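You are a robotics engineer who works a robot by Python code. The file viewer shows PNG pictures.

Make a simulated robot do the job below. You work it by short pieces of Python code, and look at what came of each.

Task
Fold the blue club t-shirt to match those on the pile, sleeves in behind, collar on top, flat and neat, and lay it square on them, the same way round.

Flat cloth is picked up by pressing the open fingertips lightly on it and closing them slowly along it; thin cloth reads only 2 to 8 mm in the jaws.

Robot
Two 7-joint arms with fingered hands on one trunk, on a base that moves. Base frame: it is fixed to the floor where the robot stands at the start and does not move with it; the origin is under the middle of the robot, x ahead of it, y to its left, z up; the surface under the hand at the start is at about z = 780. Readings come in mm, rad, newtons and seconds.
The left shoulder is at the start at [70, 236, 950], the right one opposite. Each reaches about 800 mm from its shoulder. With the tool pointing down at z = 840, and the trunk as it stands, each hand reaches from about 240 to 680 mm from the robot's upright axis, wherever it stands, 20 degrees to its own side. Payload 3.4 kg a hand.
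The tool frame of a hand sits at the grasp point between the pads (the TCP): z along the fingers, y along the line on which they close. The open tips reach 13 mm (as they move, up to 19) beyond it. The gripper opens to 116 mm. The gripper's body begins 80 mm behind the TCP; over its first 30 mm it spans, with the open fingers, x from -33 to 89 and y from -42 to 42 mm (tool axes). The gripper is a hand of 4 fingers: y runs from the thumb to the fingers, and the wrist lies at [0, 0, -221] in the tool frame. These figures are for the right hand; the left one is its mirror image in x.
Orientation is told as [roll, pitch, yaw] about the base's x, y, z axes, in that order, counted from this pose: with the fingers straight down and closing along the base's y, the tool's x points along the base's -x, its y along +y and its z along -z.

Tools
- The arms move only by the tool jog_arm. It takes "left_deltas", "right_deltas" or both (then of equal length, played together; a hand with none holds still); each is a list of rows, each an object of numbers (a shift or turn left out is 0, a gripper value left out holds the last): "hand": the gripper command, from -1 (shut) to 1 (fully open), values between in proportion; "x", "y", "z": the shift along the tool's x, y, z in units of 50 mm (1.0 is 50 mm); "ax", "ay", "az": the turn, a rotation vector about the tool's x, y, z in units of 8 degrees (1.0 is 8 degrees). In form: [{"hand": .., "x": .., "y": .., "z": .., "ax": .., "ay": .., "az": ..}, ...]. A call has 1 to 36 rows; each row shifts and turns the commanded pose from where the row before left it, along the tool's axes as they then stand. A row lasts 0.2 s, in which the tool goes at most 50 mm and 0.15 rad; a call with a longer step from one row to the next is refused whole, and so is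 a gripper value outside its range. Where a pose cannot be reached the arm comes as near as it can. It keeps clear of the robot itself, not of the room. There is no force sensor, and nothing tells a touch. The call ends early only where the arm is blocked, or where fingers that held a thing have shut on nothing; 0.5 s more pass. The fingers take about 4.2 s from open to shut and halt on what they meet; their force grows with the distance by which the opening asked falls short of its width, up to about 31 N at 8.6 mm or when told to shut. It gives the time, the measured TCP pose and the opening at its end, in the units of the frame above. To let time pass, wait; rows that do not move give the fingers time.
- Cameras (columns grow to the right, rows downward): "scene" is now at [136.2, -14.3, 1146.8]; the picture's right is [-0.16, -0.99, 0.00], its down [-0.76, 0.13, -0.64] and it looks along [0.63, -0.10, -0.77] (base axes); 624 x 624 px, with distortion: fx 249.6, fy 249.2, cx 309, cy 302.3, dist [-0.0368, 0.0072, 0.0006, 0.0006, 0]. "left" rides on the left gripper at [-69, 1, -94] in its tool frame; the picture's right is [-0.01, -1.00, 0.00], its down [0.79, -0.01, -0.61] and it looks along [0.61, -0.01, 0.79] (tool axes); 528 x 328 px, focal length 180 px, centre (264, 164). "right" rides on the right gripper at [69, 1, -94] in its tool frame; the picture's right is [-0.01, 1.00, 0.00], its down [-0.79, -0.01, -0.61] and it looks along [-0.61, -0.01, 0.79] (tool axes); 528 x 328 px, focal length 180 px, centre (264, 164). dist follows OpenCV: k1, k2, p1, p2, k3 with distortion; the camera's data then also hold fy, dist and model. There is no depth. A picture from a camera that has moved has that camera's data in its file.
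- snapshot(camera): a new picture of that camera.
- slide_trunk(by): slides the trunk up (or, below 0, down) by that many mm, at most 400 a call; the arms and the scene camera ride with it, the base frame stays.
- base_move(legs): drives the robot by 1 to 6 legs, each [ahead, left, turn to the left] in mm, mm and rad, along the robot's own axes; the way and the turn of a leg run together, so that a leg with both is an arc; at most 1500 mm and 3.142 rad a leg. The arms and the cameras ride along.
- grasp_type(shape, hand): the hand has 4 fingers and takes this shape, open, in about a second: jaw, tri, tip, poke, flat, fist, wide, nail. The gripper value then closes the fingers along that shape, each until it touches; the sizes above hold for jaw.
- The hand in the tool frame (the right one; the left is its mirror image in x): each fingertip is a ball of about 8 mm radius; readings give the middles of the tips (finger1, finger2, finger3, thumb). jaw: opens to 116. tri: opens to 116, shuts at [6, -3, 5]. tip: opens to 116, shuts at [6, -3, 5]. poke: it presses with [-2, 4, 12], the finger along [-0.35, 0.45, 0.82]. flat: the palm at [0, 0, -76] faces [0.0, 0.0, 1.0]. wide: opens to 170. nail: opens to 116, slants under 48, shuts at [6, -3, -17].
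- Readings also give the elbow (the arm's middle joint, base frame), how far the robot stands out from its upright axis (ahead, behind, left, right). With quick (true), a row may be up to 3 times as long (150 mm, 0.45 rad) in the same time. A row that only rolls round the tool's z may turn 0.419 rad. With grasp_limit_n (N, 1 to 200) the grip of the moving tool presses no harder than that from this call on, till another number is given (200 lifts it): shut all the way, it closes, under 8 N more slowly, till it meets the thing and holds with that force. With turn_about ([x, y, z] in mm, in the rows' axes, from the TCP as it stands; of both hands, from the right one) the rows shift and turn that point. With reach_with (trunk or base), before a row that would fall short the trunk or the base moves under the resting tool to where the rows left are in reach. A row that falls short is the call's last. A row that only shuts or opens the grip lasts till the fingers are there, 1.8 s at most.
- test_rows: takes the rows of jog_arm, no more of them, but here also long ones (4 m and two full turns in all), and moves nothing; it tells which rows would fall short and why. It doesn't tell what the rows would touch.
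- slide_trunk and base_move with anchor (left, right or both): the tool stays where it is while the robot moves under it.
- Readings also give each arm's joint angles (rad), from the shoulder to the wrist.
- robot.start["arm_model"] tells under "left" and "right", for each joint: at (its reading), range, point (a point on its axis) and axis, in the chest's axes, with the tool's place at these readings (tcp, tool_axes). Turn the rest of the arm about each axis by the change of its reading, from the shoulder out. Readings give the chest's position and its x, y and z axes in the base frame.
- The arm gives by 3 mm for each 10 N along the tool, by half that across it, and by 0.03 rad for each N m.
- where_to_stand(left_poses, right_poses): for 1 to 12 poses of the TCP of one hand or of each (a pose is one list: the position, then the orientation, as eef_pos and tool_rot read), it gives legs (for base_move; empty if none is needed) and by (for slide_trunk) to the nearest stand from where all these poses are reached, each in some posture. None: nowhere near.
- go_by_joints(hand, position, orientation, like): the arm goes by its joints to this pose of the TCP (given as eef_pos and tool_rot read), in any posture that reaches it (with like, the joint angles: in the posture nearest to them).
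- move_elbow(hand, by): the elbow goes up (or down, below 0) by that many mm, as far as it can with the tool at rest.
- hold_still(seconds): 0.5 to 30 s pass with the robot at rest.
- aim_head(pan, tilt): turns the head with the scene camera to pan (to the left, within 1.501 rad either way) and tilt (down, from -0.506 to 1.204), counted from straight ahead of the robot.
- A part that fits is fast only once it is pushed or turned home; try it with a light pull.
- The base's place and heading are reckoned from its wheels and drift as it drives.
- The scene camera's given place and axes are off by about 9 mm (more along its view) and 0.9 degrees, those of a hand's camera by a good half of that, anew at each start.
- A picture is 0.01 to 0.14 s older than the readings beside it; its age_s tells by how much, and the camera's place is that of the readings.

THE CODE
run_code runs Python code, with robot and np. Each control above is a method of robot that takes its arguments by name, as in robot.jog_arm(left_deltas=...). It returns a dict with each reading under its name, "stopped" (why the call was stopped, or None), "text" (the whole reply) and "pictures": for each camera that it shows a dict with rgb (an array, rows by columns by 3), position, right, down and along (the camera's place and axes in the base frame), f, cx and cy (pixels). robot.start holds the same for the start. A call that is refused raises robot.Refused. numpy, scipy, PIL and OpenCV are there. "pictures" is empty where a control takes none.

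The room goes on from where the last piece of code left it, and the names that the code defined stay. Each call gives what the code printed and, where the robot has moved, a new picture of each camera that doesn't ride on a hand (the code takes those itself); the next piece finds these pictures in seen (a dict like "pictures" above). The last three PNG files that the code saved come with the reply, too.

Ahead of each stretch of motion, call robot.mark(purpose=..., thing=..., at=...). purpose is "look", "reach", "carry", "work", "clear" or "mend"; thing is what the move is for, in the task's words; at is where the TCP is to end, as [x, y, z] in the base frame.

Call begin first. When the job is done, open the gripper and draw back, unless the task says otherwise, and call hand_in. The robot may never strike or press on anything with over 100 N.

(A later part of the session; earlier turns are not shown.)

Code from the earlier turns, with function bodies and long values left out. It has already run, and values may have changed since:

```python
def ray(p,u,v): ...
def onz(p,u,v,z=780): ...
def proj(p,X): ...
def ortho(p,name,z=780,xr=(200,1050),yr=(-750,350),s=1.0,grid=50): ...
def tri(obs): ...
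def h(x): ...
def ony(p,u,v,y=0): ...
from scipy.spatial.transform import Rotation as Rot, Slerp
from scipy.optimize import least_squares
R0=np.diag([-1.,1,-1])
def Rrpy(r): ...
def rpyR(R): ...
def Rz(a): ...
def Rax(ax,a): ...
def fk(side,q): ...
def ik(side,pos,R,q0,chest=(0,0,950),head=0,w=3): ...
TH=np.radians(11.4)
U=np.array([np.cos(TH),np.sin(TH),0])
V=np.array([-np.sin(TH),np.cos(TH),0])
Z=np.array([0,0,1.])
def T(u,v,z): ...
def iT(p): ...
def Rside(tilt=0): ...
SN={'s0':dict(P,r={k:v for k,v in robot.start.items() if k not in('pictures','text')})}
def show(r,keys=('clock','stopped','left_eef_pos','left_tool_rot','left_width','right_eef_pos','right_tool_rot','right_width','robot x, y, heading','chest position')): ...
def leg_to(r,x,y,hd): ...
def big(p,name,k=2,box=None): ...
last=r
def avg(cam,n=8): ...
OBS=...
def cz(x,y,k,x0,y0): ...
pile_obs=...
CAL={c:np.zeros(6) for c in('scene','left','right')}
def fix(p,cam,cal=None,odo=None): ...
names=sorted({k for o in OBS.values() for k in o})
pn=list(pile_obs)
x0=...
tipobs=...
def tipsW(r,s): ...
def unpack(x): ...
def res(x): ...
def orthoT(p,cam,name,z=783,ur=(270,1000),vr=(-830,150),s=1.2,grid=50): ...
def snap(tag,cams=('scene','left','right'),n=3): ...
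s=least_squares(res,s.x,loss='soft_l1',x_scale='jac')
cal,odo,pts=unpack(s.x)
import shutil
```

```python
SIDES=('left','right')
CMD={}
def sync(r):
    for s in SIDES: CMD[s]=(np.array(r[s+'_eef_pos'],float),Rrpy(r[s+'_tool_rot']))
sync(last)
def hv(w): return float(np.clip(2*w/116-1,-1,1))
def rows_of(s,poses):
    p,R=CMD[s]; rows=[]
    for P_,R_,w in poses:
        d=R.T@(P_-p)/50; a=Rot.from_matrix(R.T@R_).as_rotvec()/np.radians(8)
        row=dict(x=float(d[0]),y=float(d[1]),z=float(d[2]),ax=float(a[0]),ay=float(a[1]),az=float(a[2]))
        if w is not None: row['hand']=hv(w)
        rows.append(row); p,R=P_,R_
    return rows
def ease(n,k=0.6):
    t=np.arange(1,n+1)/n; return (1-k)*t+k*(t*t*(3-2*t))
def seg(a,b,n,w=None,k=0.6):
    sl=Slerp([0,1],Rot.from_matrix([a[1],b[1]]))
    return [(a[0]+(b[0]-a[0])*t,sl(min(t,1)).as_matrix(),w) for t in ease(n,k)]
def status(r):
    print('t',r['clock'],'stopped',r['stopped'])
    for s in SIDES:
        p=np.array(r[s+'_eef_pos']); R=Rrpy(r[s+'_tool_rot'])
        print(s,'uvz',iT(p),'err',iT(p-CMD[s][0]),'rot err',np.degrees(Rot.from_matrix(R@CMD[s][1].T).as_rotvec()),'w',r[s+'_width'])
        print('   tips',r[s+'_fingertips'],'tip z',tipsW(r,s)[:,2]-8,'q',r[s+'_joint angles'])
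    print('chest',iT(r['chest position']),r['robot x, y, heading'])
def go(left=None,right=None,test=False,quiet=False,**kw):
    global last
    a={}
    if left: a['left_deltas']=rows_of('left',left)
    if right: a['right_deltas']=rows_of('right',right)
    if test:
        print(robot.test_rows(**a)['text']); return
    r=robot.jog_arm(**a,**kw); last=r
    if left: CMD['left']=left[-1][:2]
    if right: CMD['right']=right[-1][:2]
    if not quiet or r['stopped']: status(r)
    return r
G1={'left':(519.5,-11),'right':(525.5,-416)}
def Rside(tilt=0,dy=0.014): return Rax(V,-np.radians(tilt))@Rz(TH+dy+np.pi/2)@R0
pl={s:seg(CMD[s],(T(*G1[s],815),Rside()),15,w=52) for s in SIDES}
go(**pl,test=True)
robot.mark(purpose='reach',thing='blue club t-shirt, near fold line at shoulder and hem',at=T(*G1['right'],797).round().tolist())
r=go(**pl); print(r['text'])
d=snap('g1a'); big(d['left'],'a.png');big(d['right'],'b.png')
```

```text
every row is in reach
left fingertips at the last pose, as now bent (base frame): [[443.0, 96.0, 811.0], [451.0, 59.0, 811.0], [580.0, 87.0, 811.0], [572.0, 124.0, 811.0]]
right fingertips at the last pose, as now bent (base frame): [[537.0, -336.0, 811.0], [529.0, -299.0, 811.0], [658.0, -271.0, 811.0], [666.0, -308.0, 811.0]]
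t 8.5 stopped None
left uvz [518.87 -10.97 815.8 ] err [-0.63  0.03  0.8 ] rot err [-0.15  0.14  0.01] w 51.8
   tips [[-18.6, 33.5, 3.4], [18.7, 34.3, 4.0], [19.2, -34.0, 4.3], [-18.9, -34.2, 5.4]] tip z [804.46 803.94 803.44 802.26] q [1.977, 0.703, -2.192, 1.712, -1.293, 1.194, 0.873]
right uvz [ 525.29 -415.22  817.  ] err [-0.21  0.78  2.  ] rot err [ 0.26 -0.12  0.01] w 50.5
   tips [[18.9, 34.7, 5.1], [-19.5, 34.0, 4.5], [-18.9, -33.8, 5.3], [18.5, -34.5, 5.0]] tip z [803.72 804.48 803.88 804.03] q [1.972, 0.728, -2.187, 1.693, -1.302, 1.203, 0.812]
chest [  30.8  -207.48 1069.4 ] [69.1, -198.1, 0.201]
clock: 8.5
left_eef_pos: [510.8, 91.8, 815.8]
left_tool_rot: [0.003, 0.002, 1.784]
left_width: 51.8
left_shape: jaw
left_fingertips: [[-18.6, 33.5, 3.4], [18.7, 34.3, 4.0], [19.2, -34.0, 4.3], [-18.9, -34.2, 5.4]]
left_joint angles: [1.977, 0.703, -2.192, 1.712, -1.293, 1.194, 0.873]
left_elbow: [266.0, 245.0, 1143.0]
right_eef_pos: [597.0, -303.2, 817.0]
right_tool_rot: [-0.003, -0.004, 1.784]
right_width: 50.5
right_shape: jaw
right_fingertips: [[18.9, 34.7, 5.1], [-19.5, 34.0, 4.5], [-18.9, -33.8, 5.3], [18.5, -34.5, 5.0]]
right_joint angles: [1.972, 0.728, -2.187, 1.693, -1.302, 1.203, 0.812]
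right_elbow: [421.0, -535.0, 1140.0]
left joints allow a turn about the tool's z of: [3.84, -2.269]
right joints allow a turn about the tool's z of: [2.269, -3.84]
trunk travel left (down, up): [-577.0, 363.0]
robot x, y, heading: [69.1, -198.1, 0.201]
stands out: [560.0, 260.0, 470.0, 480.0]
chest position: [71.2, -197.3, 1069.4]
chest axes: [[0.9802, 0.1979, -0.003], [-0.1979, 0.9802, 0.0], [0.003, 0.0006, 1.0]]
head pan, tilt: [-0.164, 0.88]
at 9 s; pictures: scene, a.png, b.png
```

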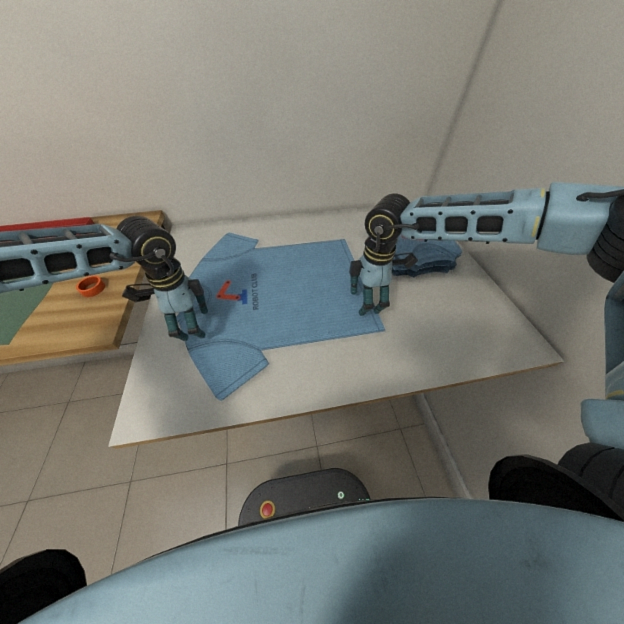

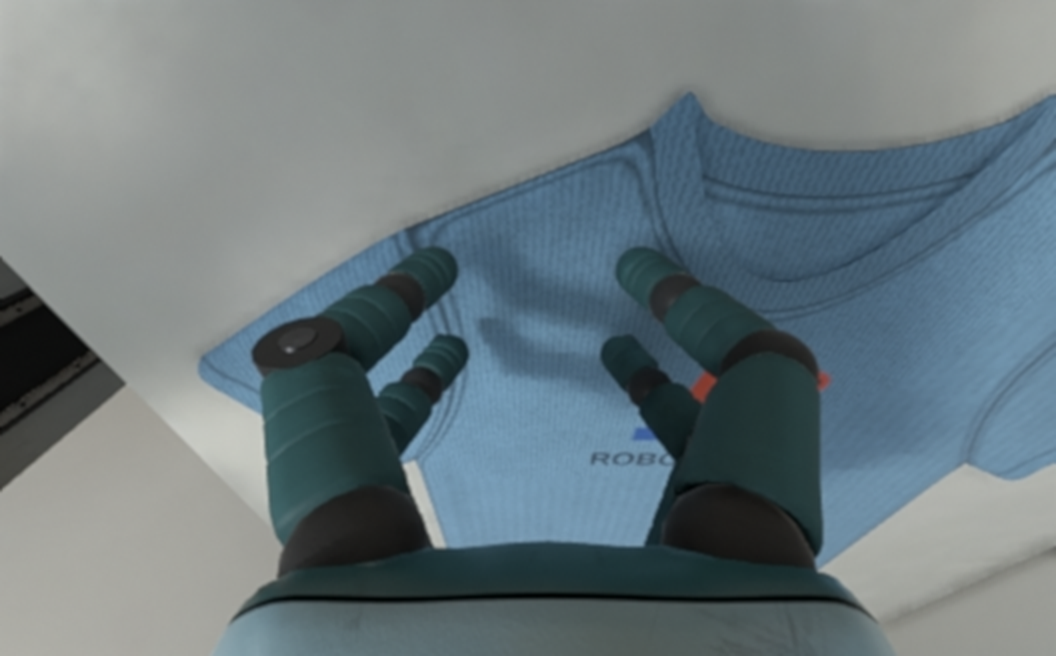

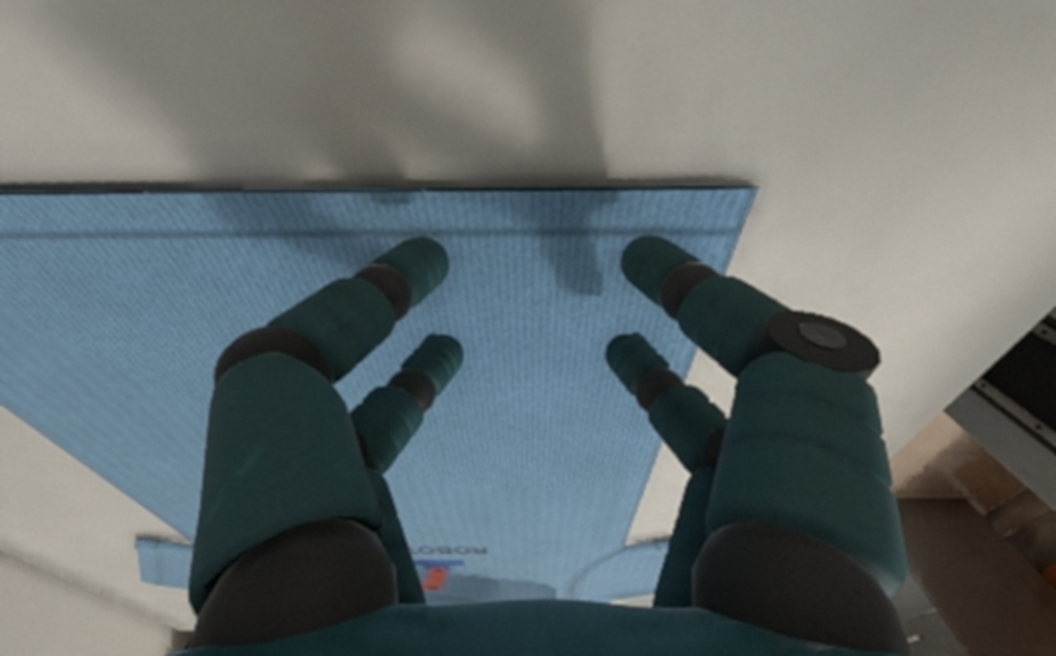

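```python
OBS[('g1a','left')]=dict(cn=(691,91),sh=(404,229),ua=(414,460),st=(200,372))
OBS[('g1a','right')]=dict(hn=(757,186),fsl=(136,537))
s=least_squares(res,s.x,loss='soft_l1',x_scale='jac'); cal,odo,pts=unpack(s.x); CAL.update(cal)
print({c:np.r_[v[:3],np.degrees(v[3:])] for c,v in cal.items()},odo,s.x[21],np.sqrt(np.mean(s.fun**2)))
print('sd z',np.sqrt(np.linalg.inv(s.jac.T@s.jac)[21,21]))
for k in('cn','sh','hn','hf','ua'): print(k,iT(pts[k]))
for sd,uvs in(('left',[(434,270),(447,352),(638,269),(619,353)]),('right',[(424,260),(443,352),(644,260),(624,352)])):
    print(sd,proj(fix(SN['g1a'][sd],sd),tipsW(last,sd))*2+.5,uvs)
orthoT(SN['g1a']['left'],'left','a.png',ur=(420,700),vr=(-100,80),s=3,grid=20)
orthoT(SN['g1a']['right'],'right','b.png',ur=(420,700),vr=(-480,-300),s=3,grid=20)
```

```text
{'scene': array([ -7.72,  -2.63, -12.57,   0.04,   0.27,  -0.5 ]), 'left': array([-1.86, -2.02, -7.25, -0.67, -0.26,  0.21]), 'right': array([-2.36, -0.68,  3.48, -0.25,  0.06, -0.35])} [ 0.25 -1.92  0.  ] 778.4233025361398 0.706884193149708
sd z 1.161209452344356
cn [566.06  53.55 781.42]
sh [468.46   6.99 781.42]
hn [ 450.83 -447.34  781.42]
hf [ 811.2  -441.14  781.42]
ua [ 444.   -155.4   781.42]
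left [[430.28 268.07]
 [444.5  353.29]
 [620.81 354.28]
 [639.68 264.98]] [(434, 270), (447, 352), (638, 269), (619, 353)]
right [[654.94 259.77]
 [630.84 358.  ]
 [442.06 355.24]
 [420.53 261.47]] [(424, 260), (443, 352), (644, 260), (624, 352)]
at 9 s; pictures: a.png, b.png
```

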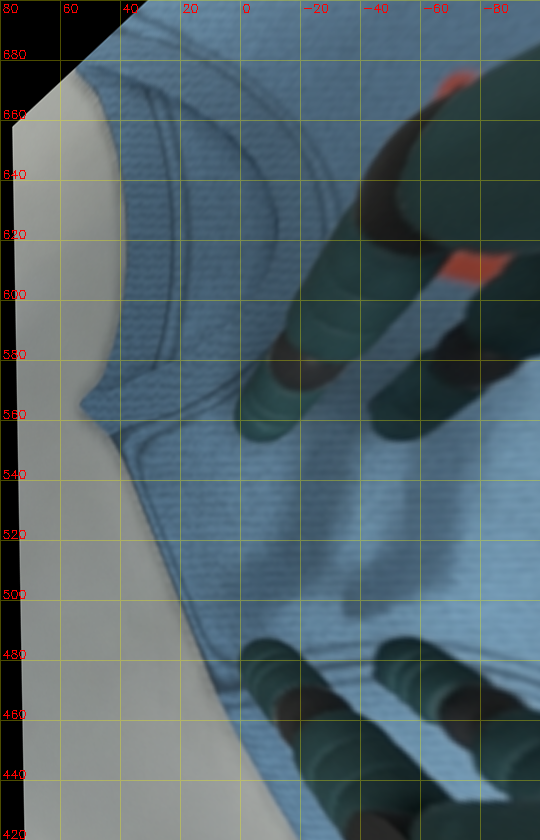

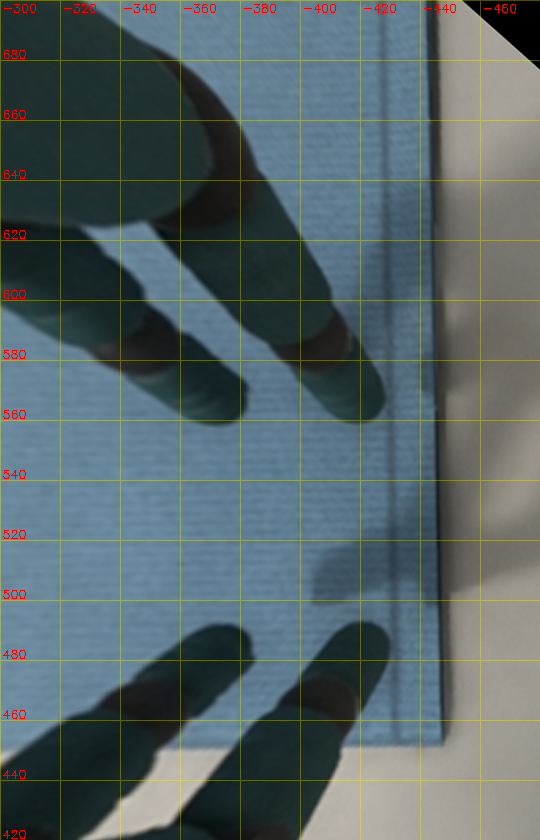

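```python
G1={'left':(522,-11),'right':(529.5,-416)}
pl={s:seg(CMD[s],(T(*G1[s],z),Rside()),4) for s,z in(('left',793.0),('right',792.0))}
r=go(**pl)
d=snap('g1b'); big(d['left'],'a.png',3,(130,60,400,240));big(d['right'],'b.png',3,(130,60,400,240))
```

```text
t 9.8 stopped None
left uvz [521.48 -11.19 795.2 ] err [-0.52 -0.19  2.2 ] rot err [-0.15  0.14  0.01] w 51.8
   tips [[-18.6, 33.5, 3.4], [18.7, 34.3, 4.0], [19.2, -34.0, 4.3], [-18.9, -34.2, 5.4]] tip z [783.86 783.34 782.84 781.66] q [1.93, 0.686, -2.203, 1.686, -1.318, 1.155, 0.873]
right uvz [ 529.35 -415.32  795.5 ] err [-0.15  0.68  3.5 ] rot err [ 0.26 -0.12  0.01] w 50.8
   tips [[18.9, 34.7, 5.1], [-19.5, 34.0, 4.5], [-19.1, -33.0, 5.1], [18.5, -34.5, 5.0]] tip z [782.22 782.98 782.58 782.53] q [1.92, 0.705, -2.196, 1.658, -1.323, 1.162, 0.805]
chest [  30.09 -207.44 1069.6 ] [69.1, -198.1, 0.201]
at 10 s; pictures: scene, a.png, b.png
```

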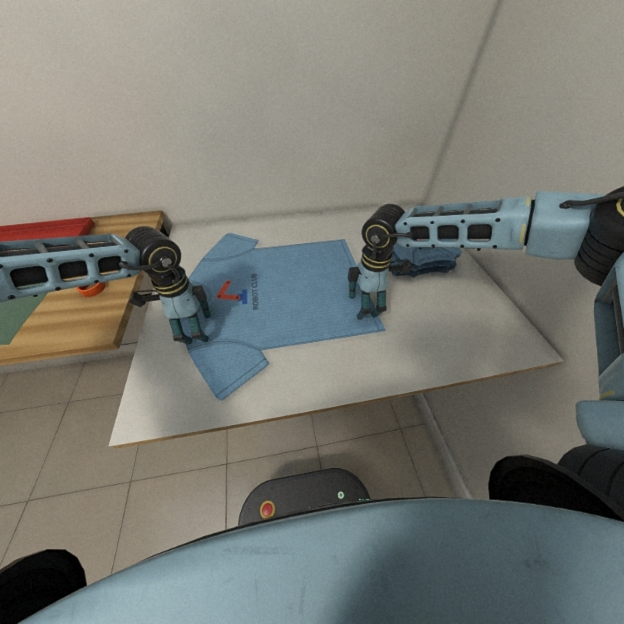

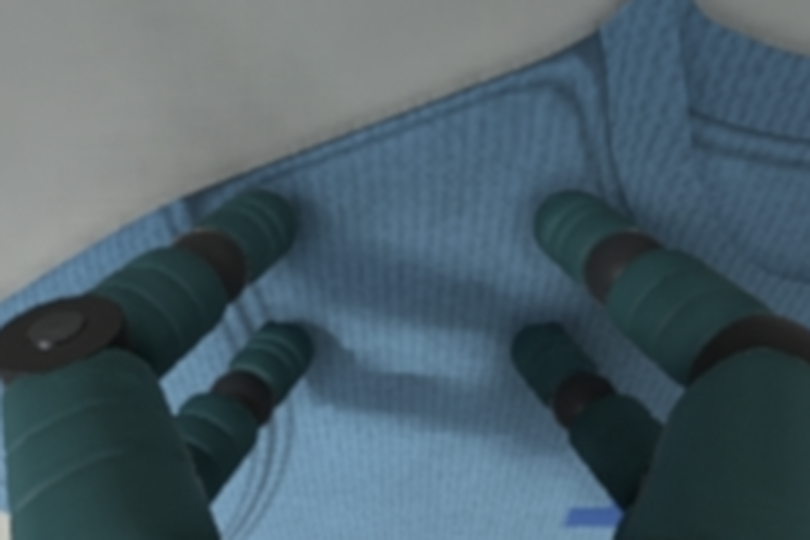

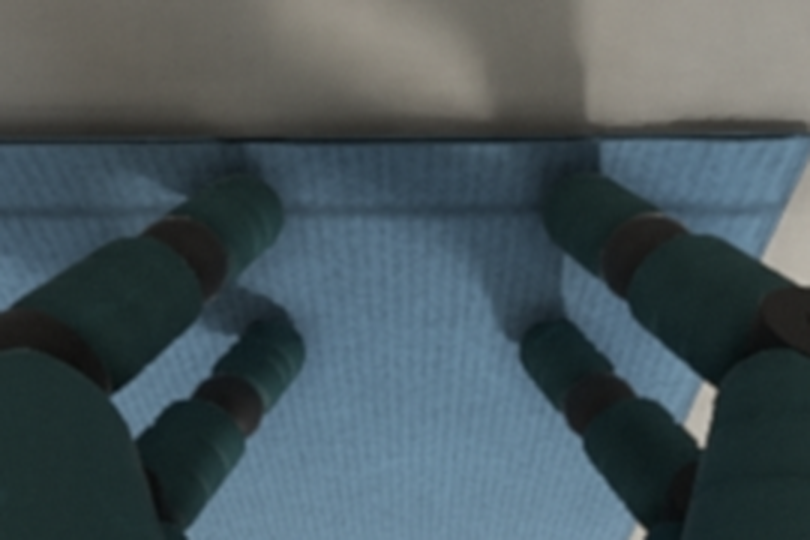

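```python
pl={s:seg(CMD[s],(CMD[s][0]-2*Z,Rside()),1) for s in SIDES}
r=go(**pl)
d=snap('g1c'); big(d['left'],'a.png',3,(130,60,400,240));big(d['right'],'b.png',3,(130,60,400,240))
```

```text
t 10.7 stopped None
left uvz [521.55 -11.31 794.5 ] err [-0.45 -0.31  3.5 ] rot err [-0.09 -0.14  0.01] w 51.8
   tips [[-18.9, 34.1, 3.6], [18.7, 34.3, 4.0], [19.3, -34.4, 4.6], [-18.9, -34.2, 5.4]] tip z [782.79 782.47 782.01 781.13] q [1.929, 0.684, -2.204, 1.686, -1.323, 1.15, 0.874]
right uvz [ 529.29 -415.11  794.7 ] err [-0.21  0.89  4.7 ] rot err [ 0.2  -0.37  0.01] w 52.0
   tips [[19.4, 33.8, 4.7], [-19.0, 34.3, 3.9], [-18.7, -33.9, 4.0], [18.5, -34.5, 5.0]] tip z [781.72 782.6  782.97 781.9 ] q [1.918, 0.703, -2.196, 1.658, -1.326, 1.159, 0.808]
chest [  29.13 -207.65 1069.5 ] [69.1, -198.1, 0.201]
at 11 s; pictures: scene, a.png, b.png
```

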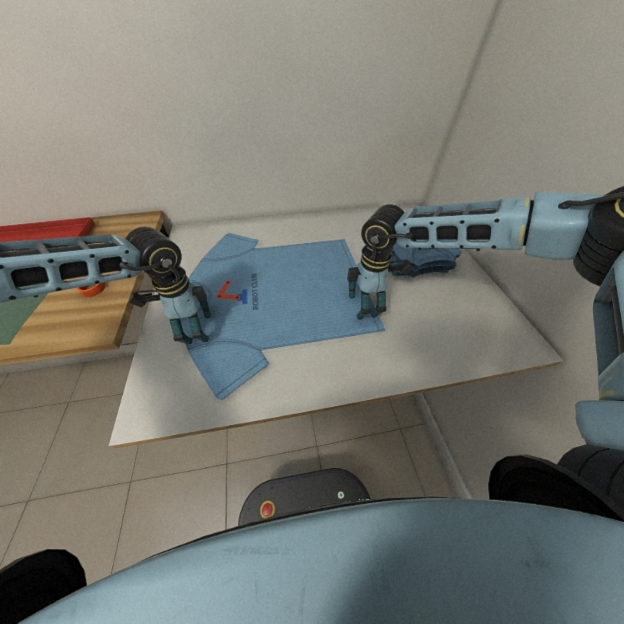

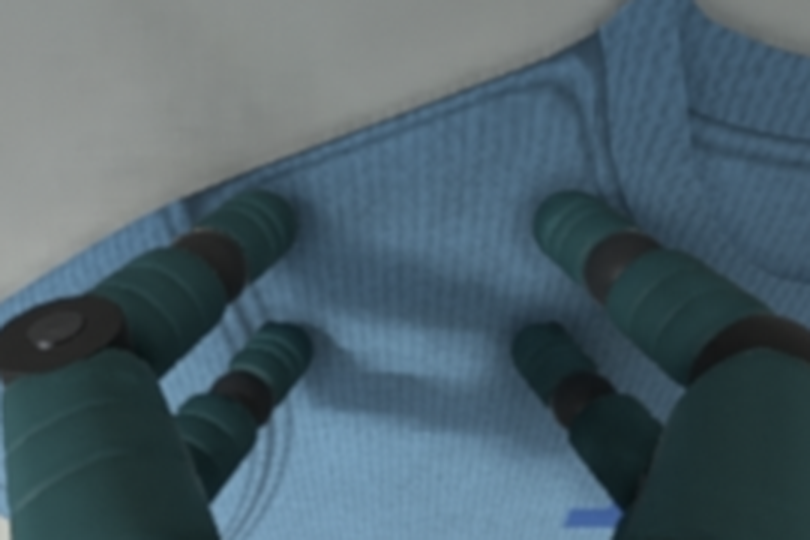

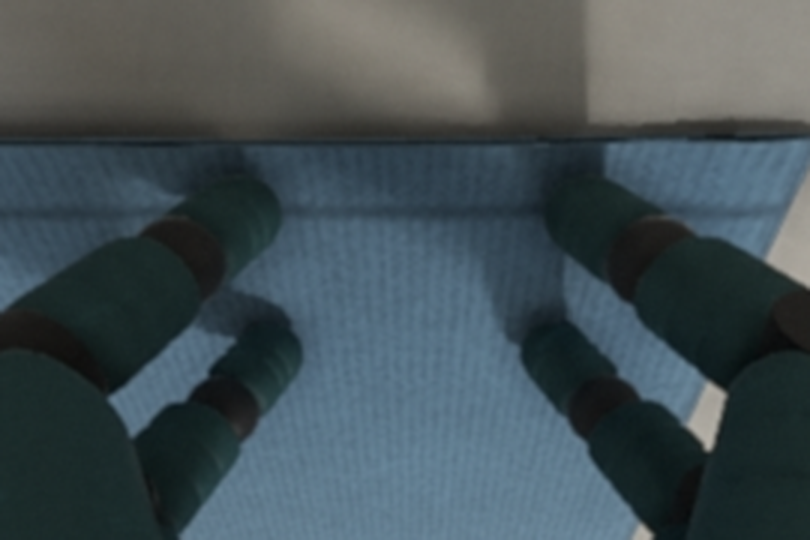

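```python
def hold(s,ws): return [(CMD[s][0],CMD[s][1],w) for w in ws]
ws=list(np.linspace(48,14,8))+[0]
r=go(**{s:hold(s,ws) for s in SIDES})
d=snap('g1d'); big(d['left'],'a.png',3,(100,20,430,260));big(d['right'],'b.png',3,(100,20,430,260)); big(d['scene'],'c.png',4,(130,210,430,410))
```

```text
t 15.3 stopped None
left uvz [521.55 -11.31 793.5 ] err [-0.45 -0.31  2.5 ] rot err [-0.17 -0.04  0.01] w 15.0
   tips [[-18.2, 7.0, 0.6], [18.7, 7.5, 1.5], [18.6, -8.9, 1.3], [-18.8, -10.4, 2.3]] tip z [784.85 784.06 784.26 783.14] q [1.927, 0.686, -2.204, 1.688, -1.323, 1.15, 0.874]
right uvz [ 529.29 -415.11  793.5 ] err [-0.21  0.89  3.5 ] rot err [ 0.28 -0.23  0.01] w 12.2
   tips [[19.4, 7.0, 0.6], [-18.7, 9.7, 1.5], [-18.7, -7.9, 2.7], [18.9, -9.2, 2.1]] tip z [784.79 784.03 782.91 783.37] q [1.916, 0.705, -2.197, 1.66, -1.328, 1.157, 0.808]
chest [  30.07 -207.54 1069.5 ] [69.1, -198.1, 0.201]
at 16 s; pictures: scene, a.png, b.png, c.png
```

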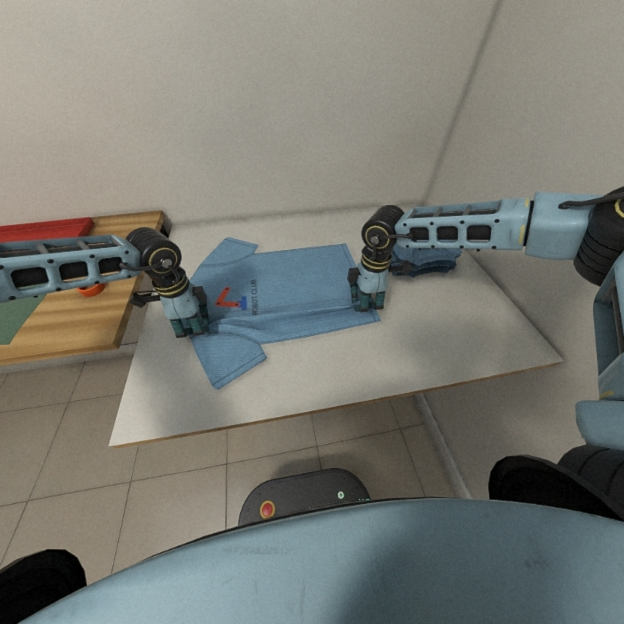

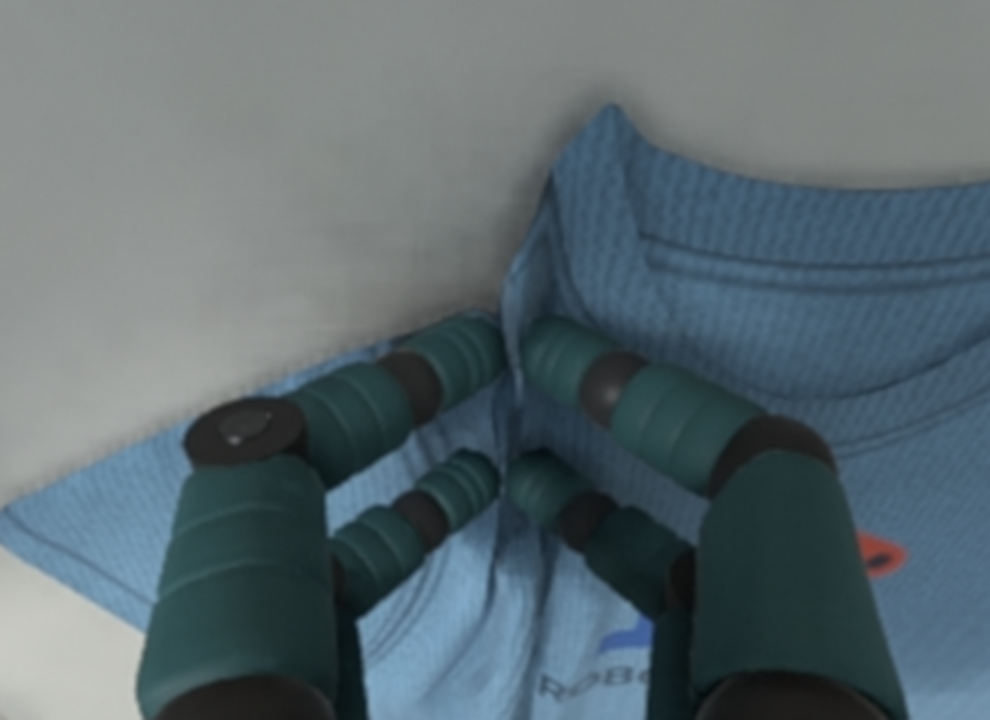

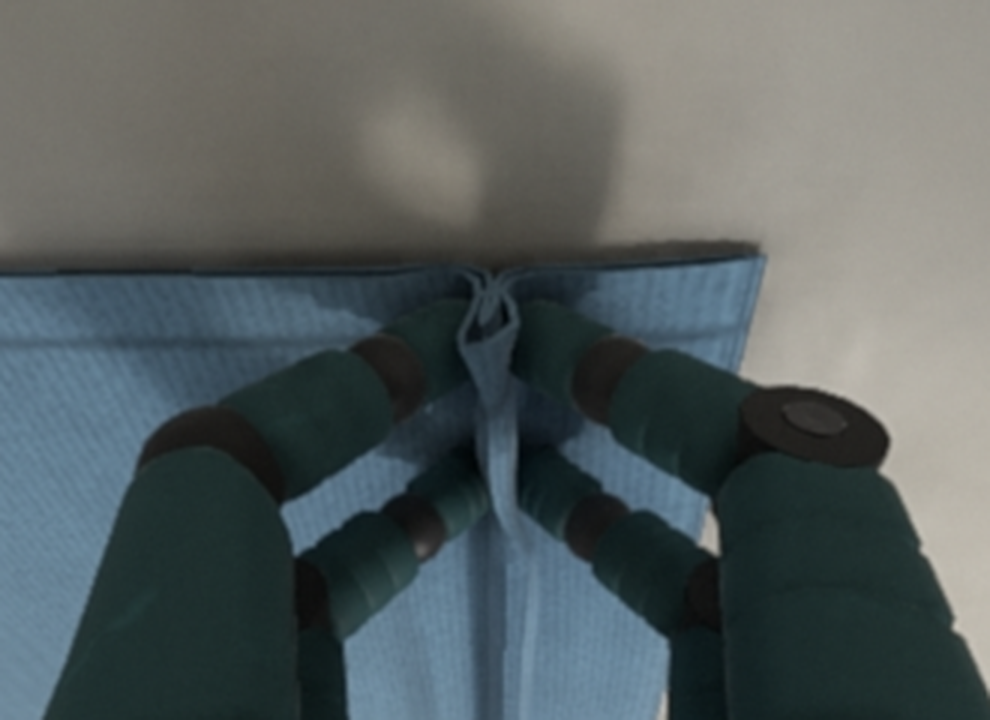

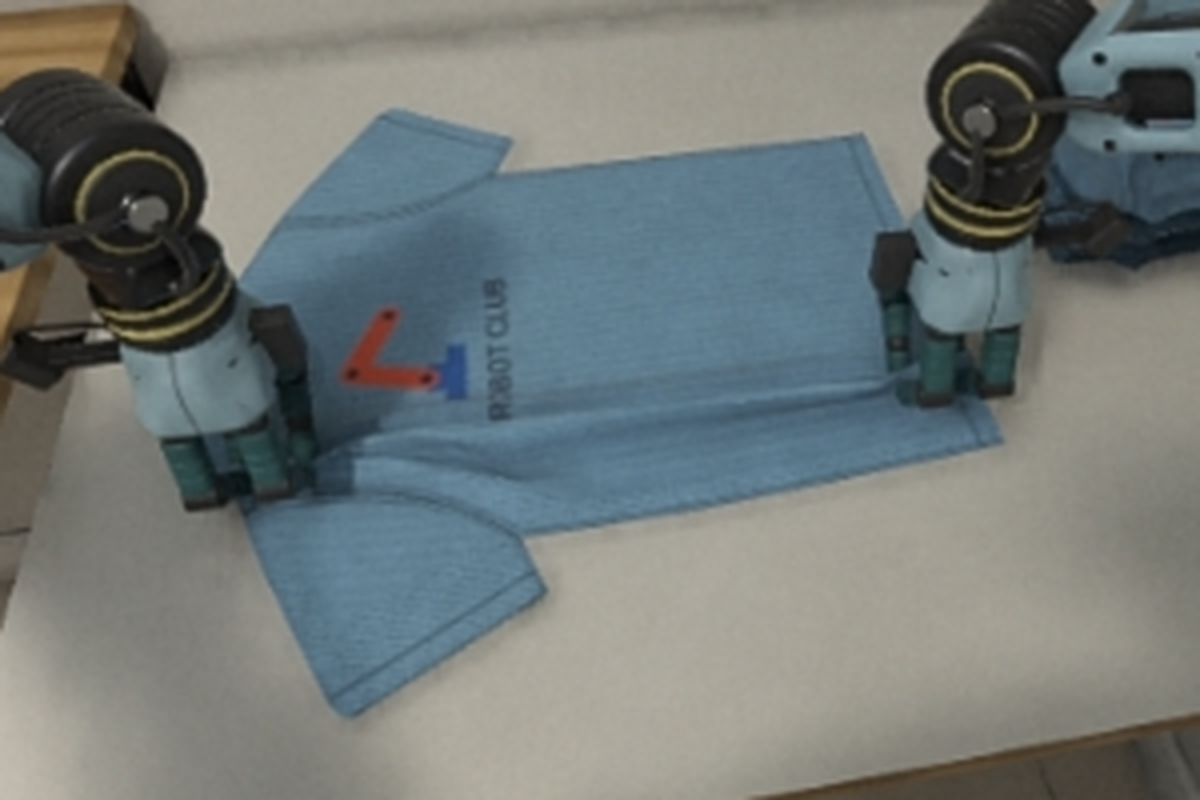

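```python
from scipy.interpolate import PchipInterpolator, CubicSpline
def curve(keys,n,k=0.6):
    # keys: rows of numbers, first three are a position; returns n eased samples along a smooth curve
    K=np.array(keys,float); d=np.r_[0,np.cumsum(np.linalg.norm(np.diff(K[:,:3],axis=0),axis=1)+1e-3)]
    f=PchipInterpolator(d/d[-1],K); return f(np.minimum(ease(n,k),1))
def side_path(s,keys,n,w=None,k=0.6): # keys (u,v,z,tilt)
    return [(T(*c[:3]),Rside(c[3]),w) for c in curve(keys,n,k)]
pl={}
for s,sg in(('left',1),('right',-1)):
    u,v,z=iT(CMD[s][0])
    pl[s]=side_path(s,[(u,v,z,0),(u+12,v+sg*1,835,0),(u+60,v+sg*2,910,0),(u+120,v+sg*2,965,0)],12)
go(**pl,test=True)
robot.mark(purpose='work',thing='blue club t-shirt: fold the near side and sleeve in behind',at=T(440,-416,800).round().tolist())
r=go(**pl)
d=snap('g1e'); big(d['left'],'a.png',2);big(d['right'],'b.png',2); big(d['scene'],'c.png',4,(130,160,430,380))
```

```text
every row is in reach
left fingertips at the last pose, as now bent (base frame): [[620.0, 135.0, 965.0], [627.0, 98.0, 965.0], [644.0, 101.0, 965.0], [637.0, 139.0, 964.0]]
right fingertips at the last pose, as now bent (base frame): [[716.0, -301.0, 965.0], [706.0, -264.0, 964.0], [723.0, -261.0, 964.0], [732.0, -298.0, 964.0]]
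t 19.8 stopped None
left uvz [641.54  -8.68 966.9 ] err [-0.46  0.32  1.9 ] rot err [-0.14  0.09  0.01] w 14.8
   tips [[-18.2, 7.0, 0.6], [18.7, 7.5, 1.5], [19.2, -8.2, 1.6], [-18.8, -10.4, 2.3]] tip z [958.28 957.45 957.32 956.54] q [1.96, 0.318, -1.995, 0.796, -1.105, 1.625, 0.426]
right uvz [ 649.31 -417.38  967.  ] err [-0.19  0.62  2.  ] rot err [-0.22 -0.05  0.07] w 12.2
   tips [[19.4, 7.0, 0.6], [-18.7, 9.7, 1.5], [-18.7, -7.9, 2.7], [18.9, -9.2, 2.1]] tip z [958.48 957.43 956.23 956.98] q [1.946, 0.293, -2.016, 0.712, -1.096, 1.635, 0.339]
chest [  31.62 -207.44 1070.  ] [69.1, -198.1, 0.201]
at 20 s; pictures: scene, a.png, b.png, c.png
```

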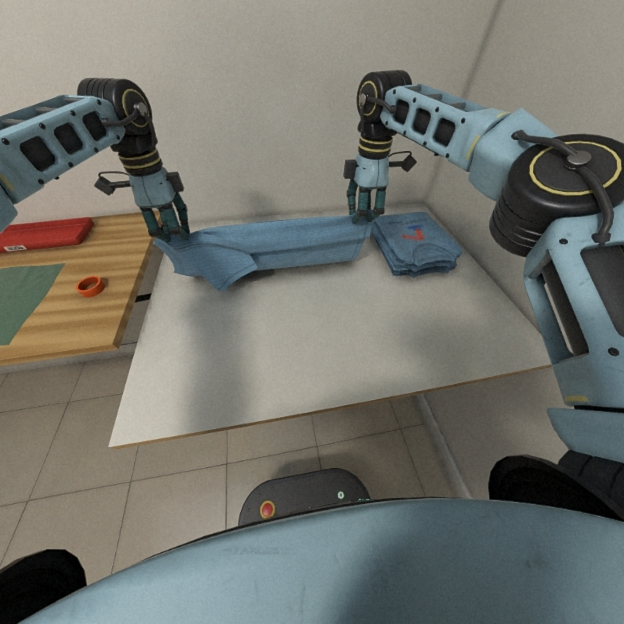

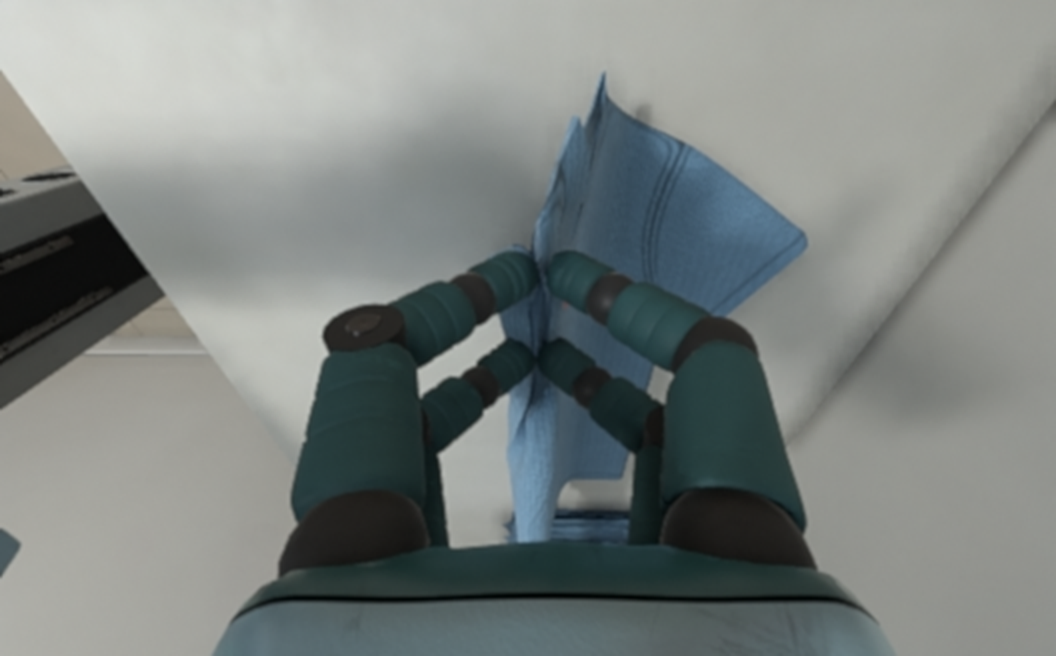

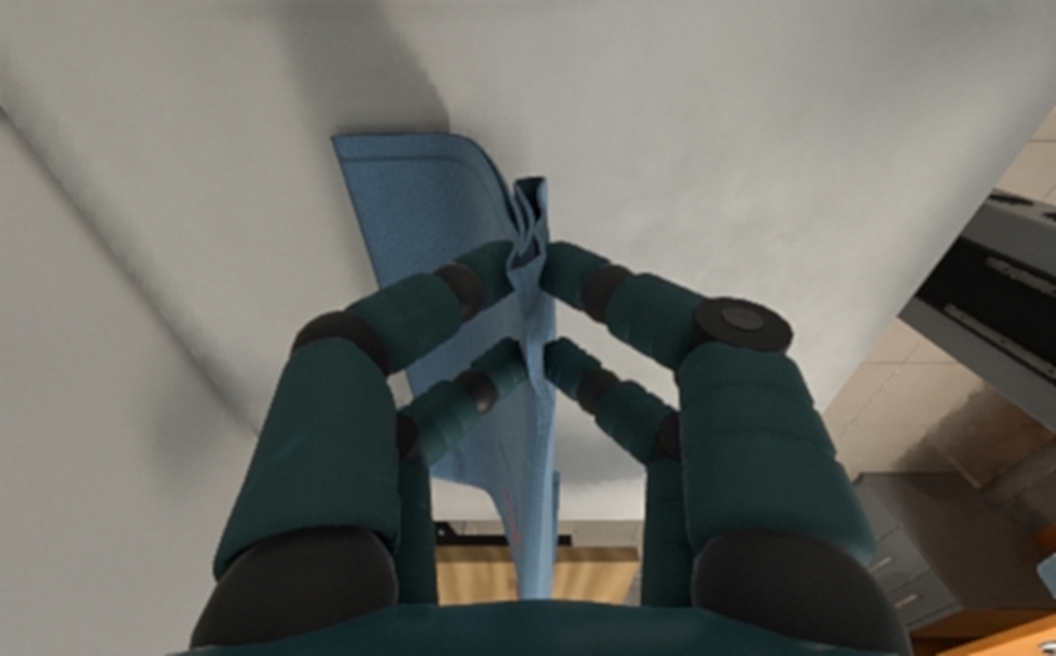

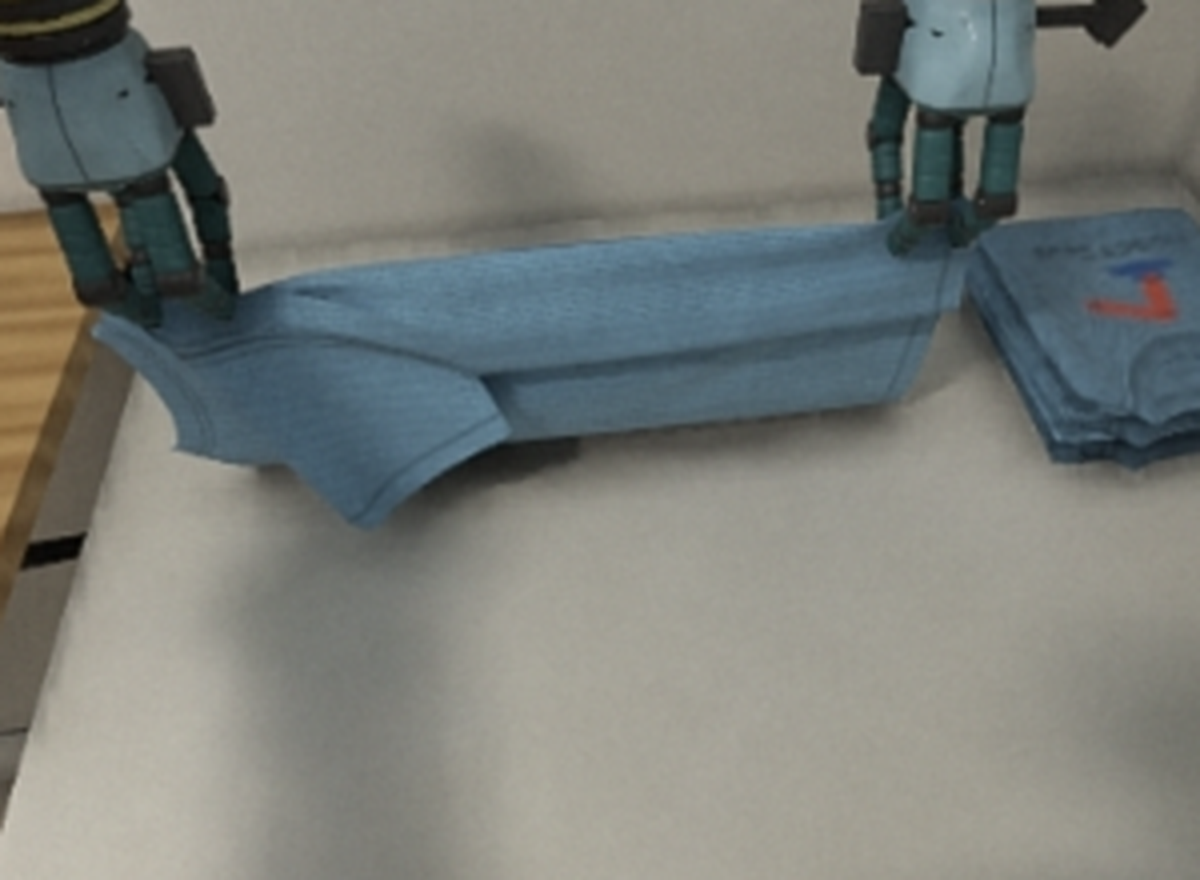

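```python
def onplane(p,cam,u,v,n,d0):
    q=fix(p,cam); d=ray(q,u,v); o=q['position']; return o+d*(d0-o@n)/(d@n)
print('sleeve tip',iT(onplane(SN['g1e']['scene'],'scene',*cz(365,528,4,130,160),U,632)))
q=fix(SN['g1e']['right'],'right'); Rr=Rrpy(last['right_tool_rot']); p0=np.array(last['right_eef_pos'])
for uv in((742,318),(335,335),(603,290)):
    X=onplane(SN['g1e']['right'],'right',h(uv[0]),h(uv[1]),Rr[:,0],p0@Rr[:,0]+(28 if uv[0]>700 else 19)); print('knuckle',Rr.T@(X-p0))
pl={}
for s in SIDES:
    u,v,z=iT(CMD[s][0])
    pl[s]=side_path(s,[(u,v,z,0),(u-55,v,922,8),(u-125,v,862,20),(u-175,v,820,30),(u-215,v,798,35)],16)
go(**pl,test=True)
r=go(**pl)
d=snap('g1f'); big(d['left'],'a.png',2);big(d['right'],'b.png',2); big(d['scene'],'c.png',4,(130,220,430,420))
```

```text
sleeve tip [632.   -57.48 785.55]
knuckle [ 28.    37.73 -36.5 ]
knuckle [ 19.   -44.4  -30.23]
knuckle [ 19.    16.8  -11.79]
left hand would fall short: row 15, 16 (row 15: joint 4 at its end (1 is at the shoulder); short by 6.0 mm and 0.017 rad; the last pose is in reach with the trunk moved by 50.0 mm; with reach_with the robot looks for a place from which the rows are in reach)
right hand would fall short: row 16 (row 16: joint 4 at its end (1 is at the shoulder); short by 9.0 mm and 0.017 rad; the last pose is in reach with the trunk moved by 50.0 mm; with reach_with the robot looks for a place from which the rows are in reach)
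left fingertips at the last pose, as now bent (base frame): [[411.0, 93.0, 794.0], [418.0, 56.0, 794.0], [432.0, 58.0, 802.0], [425.0, 96.0, 803.0]]
right fingertips at the last pose, as now bent (base frame): [[507.0, -343.0, 795.0], [498.0, -306.0, 792.0], [512.0, -303.0, 802.0], [520.0, -340.0, 803.0]]
t 24.4 stopped None
left uvz [440.13  -8.87 805.9 ] err [13.13  0.13  7.9 ] rot err [-0.53  1.4  -0.09] w 14.0
   tips [[-18.2, 6.1, 0.5], [18.6, 7.1, 0.8], [18.4, -9.2, 2.6], [-19.1, -11.6, 3.4]] tip z [793.9  793.54 801.03 801.24] q [1.841, 1.145, -2.187, 2.512, -2.426, 1.203, 1.593]
right uvz [ 441.55 -417.21  802.7 ] err [7.05 0.79 4.7 ] rot err [-0.05  1.09 -0.13] w 12.0
   tips [[18.4, 5.6, 1.2], [-19.3, 8.3, 1.5], [-18.7, -7.9, 2.7], [18.6, -9.7, 3.5]] tip z [790.67 788.73 796.77 797.3 ] q [1.833, 1.197, -2.201, 2.513, -2.457, 1.185, 1.531]
chest [  29.68 -207.46 1068.7 ] [69.1, -198.1, 0.201]
at 26 s; pictures: scene, a.png, b.png, c.png
```

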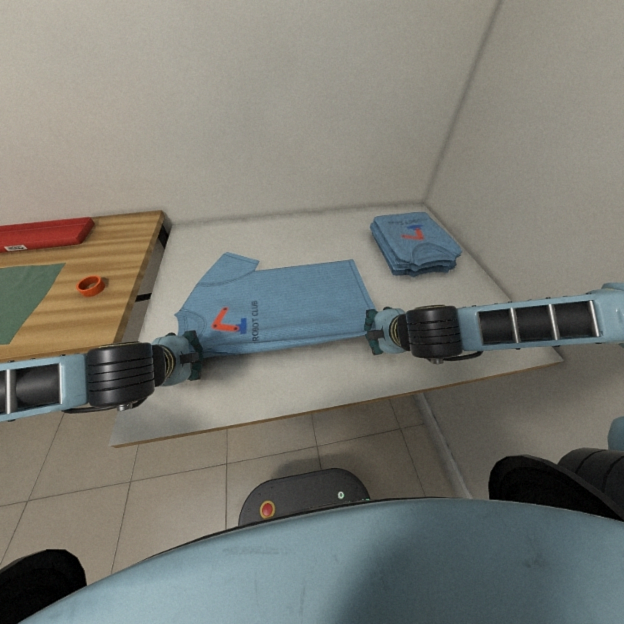

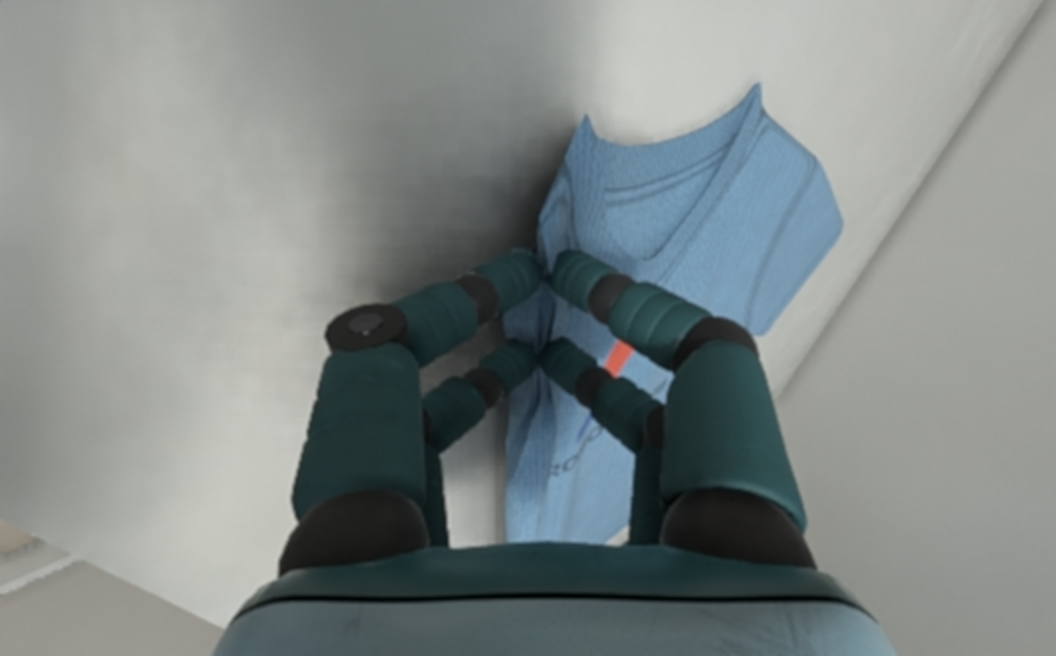

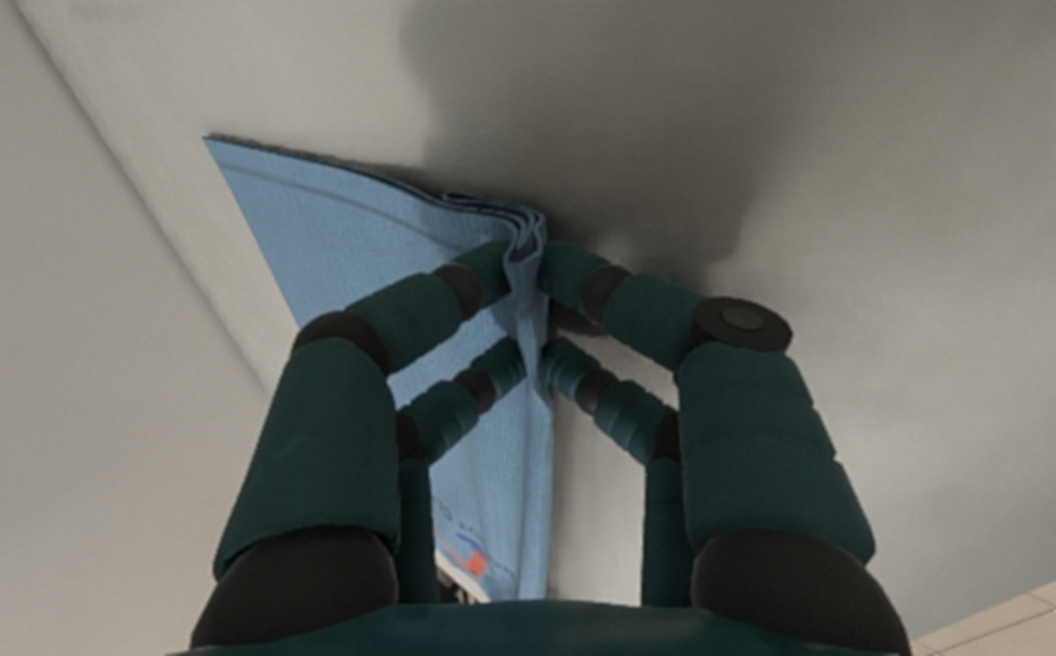

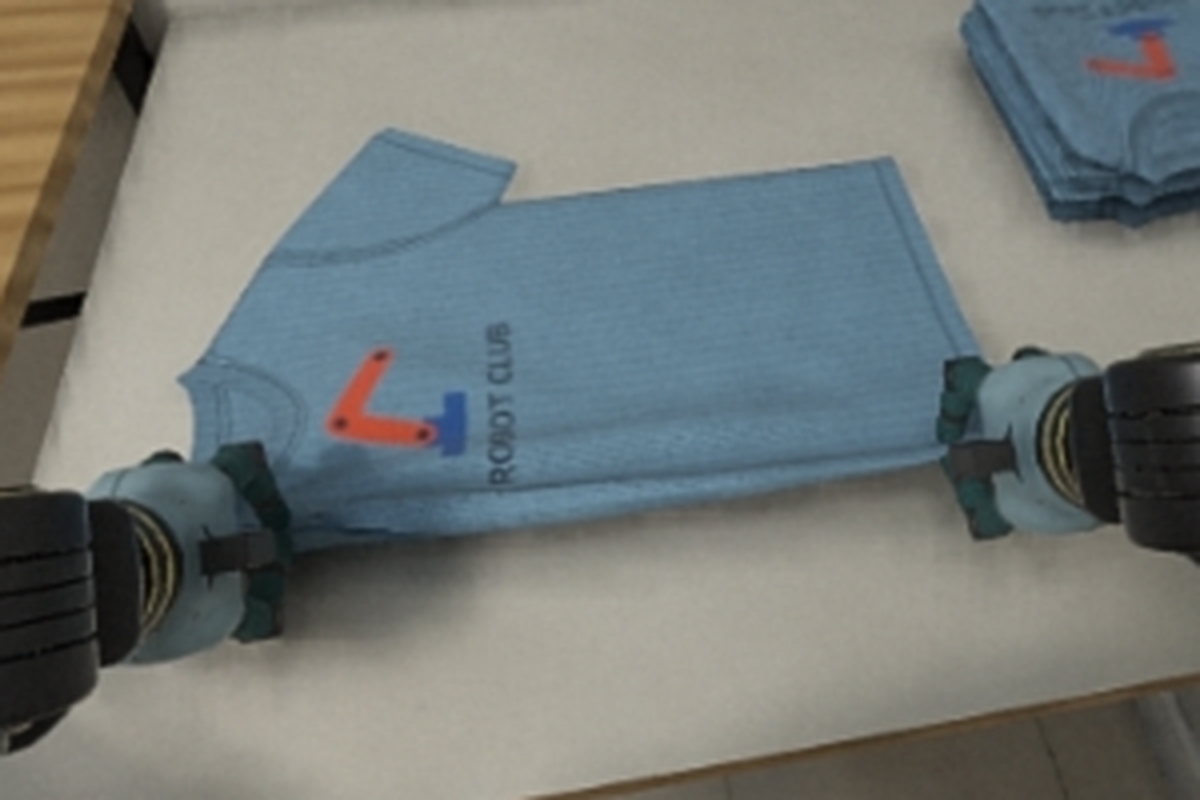

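```python
print(last['text'][:600])
print(robot.test_rows(left_deltas=[{'x':0}],right_deltas=[{'x':0}])['text'])
for s in SIDES: print(tipsW(last,s))
orthoT(SN['g1f']['scene'],'scene','a.png',ur=(350,880),vr=(-520,120),s=1.8)
```

```text
clock: 24.4
left_eef_pos: [433.2, 78.3, 805.9]
left_tool_rot: [-0.585, 0.012, 1.78]
left_width: 14.0
left_shape: jaw
left_fingertips: [[-18.2, 6.1, 0.5], [18.6, 7.1, 0.8], [18.4, -9.2, 2.6], [-19.1, -11.6, 3.4]]
left_joint angles: [1.841, 1.145, -2.187, 2.512, -2.426, 1.203, 1.593]
left_elbow: [174.0, 308.0, 1089.0]
left hand out of reach, approached as far as the arm can: row 15 (row 15: joint 4 at its end (1 is at the shoulder); short by 6.0 mm and 0.017 rad)
right_eef_pos: [515.3, -321.7, 802.7]
right_tool_rot: [-0.592, 0.005, 1.779]
right_width: 12.0
right_shape: jaw
right_fingertips: [[18
every row is in reach
left fingertips at the last pose, as now bent (base frame): [[425.0, 96.0, 801.0], [432.0, 58.0, 801.0], [446.0, 61.0, 809.0], [440.0, 99.0, 809.0]]
right fingertips at the last pose, as now bent (base frame): [[516.0, -341.0, 799.0], [507.0, -304.0, 797.0], [520.0, -301.0, 806.0], [530.0, -338.0, 806.0]]
[[424.73  95.06 801.9 ]
 [431.72  58.92 801.54]
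 [445.92  62.23 809.03]
 [440.52  99.42 809.24]]
[[ 515.22 -340.54  798.67]
 [ 505.4  -304.1   796.73]
 [ 519.32 -301.73  804.77]
 [ 528.93 -337.82  805.3 ]]
at 26 s; pictures: scene, a.png
```

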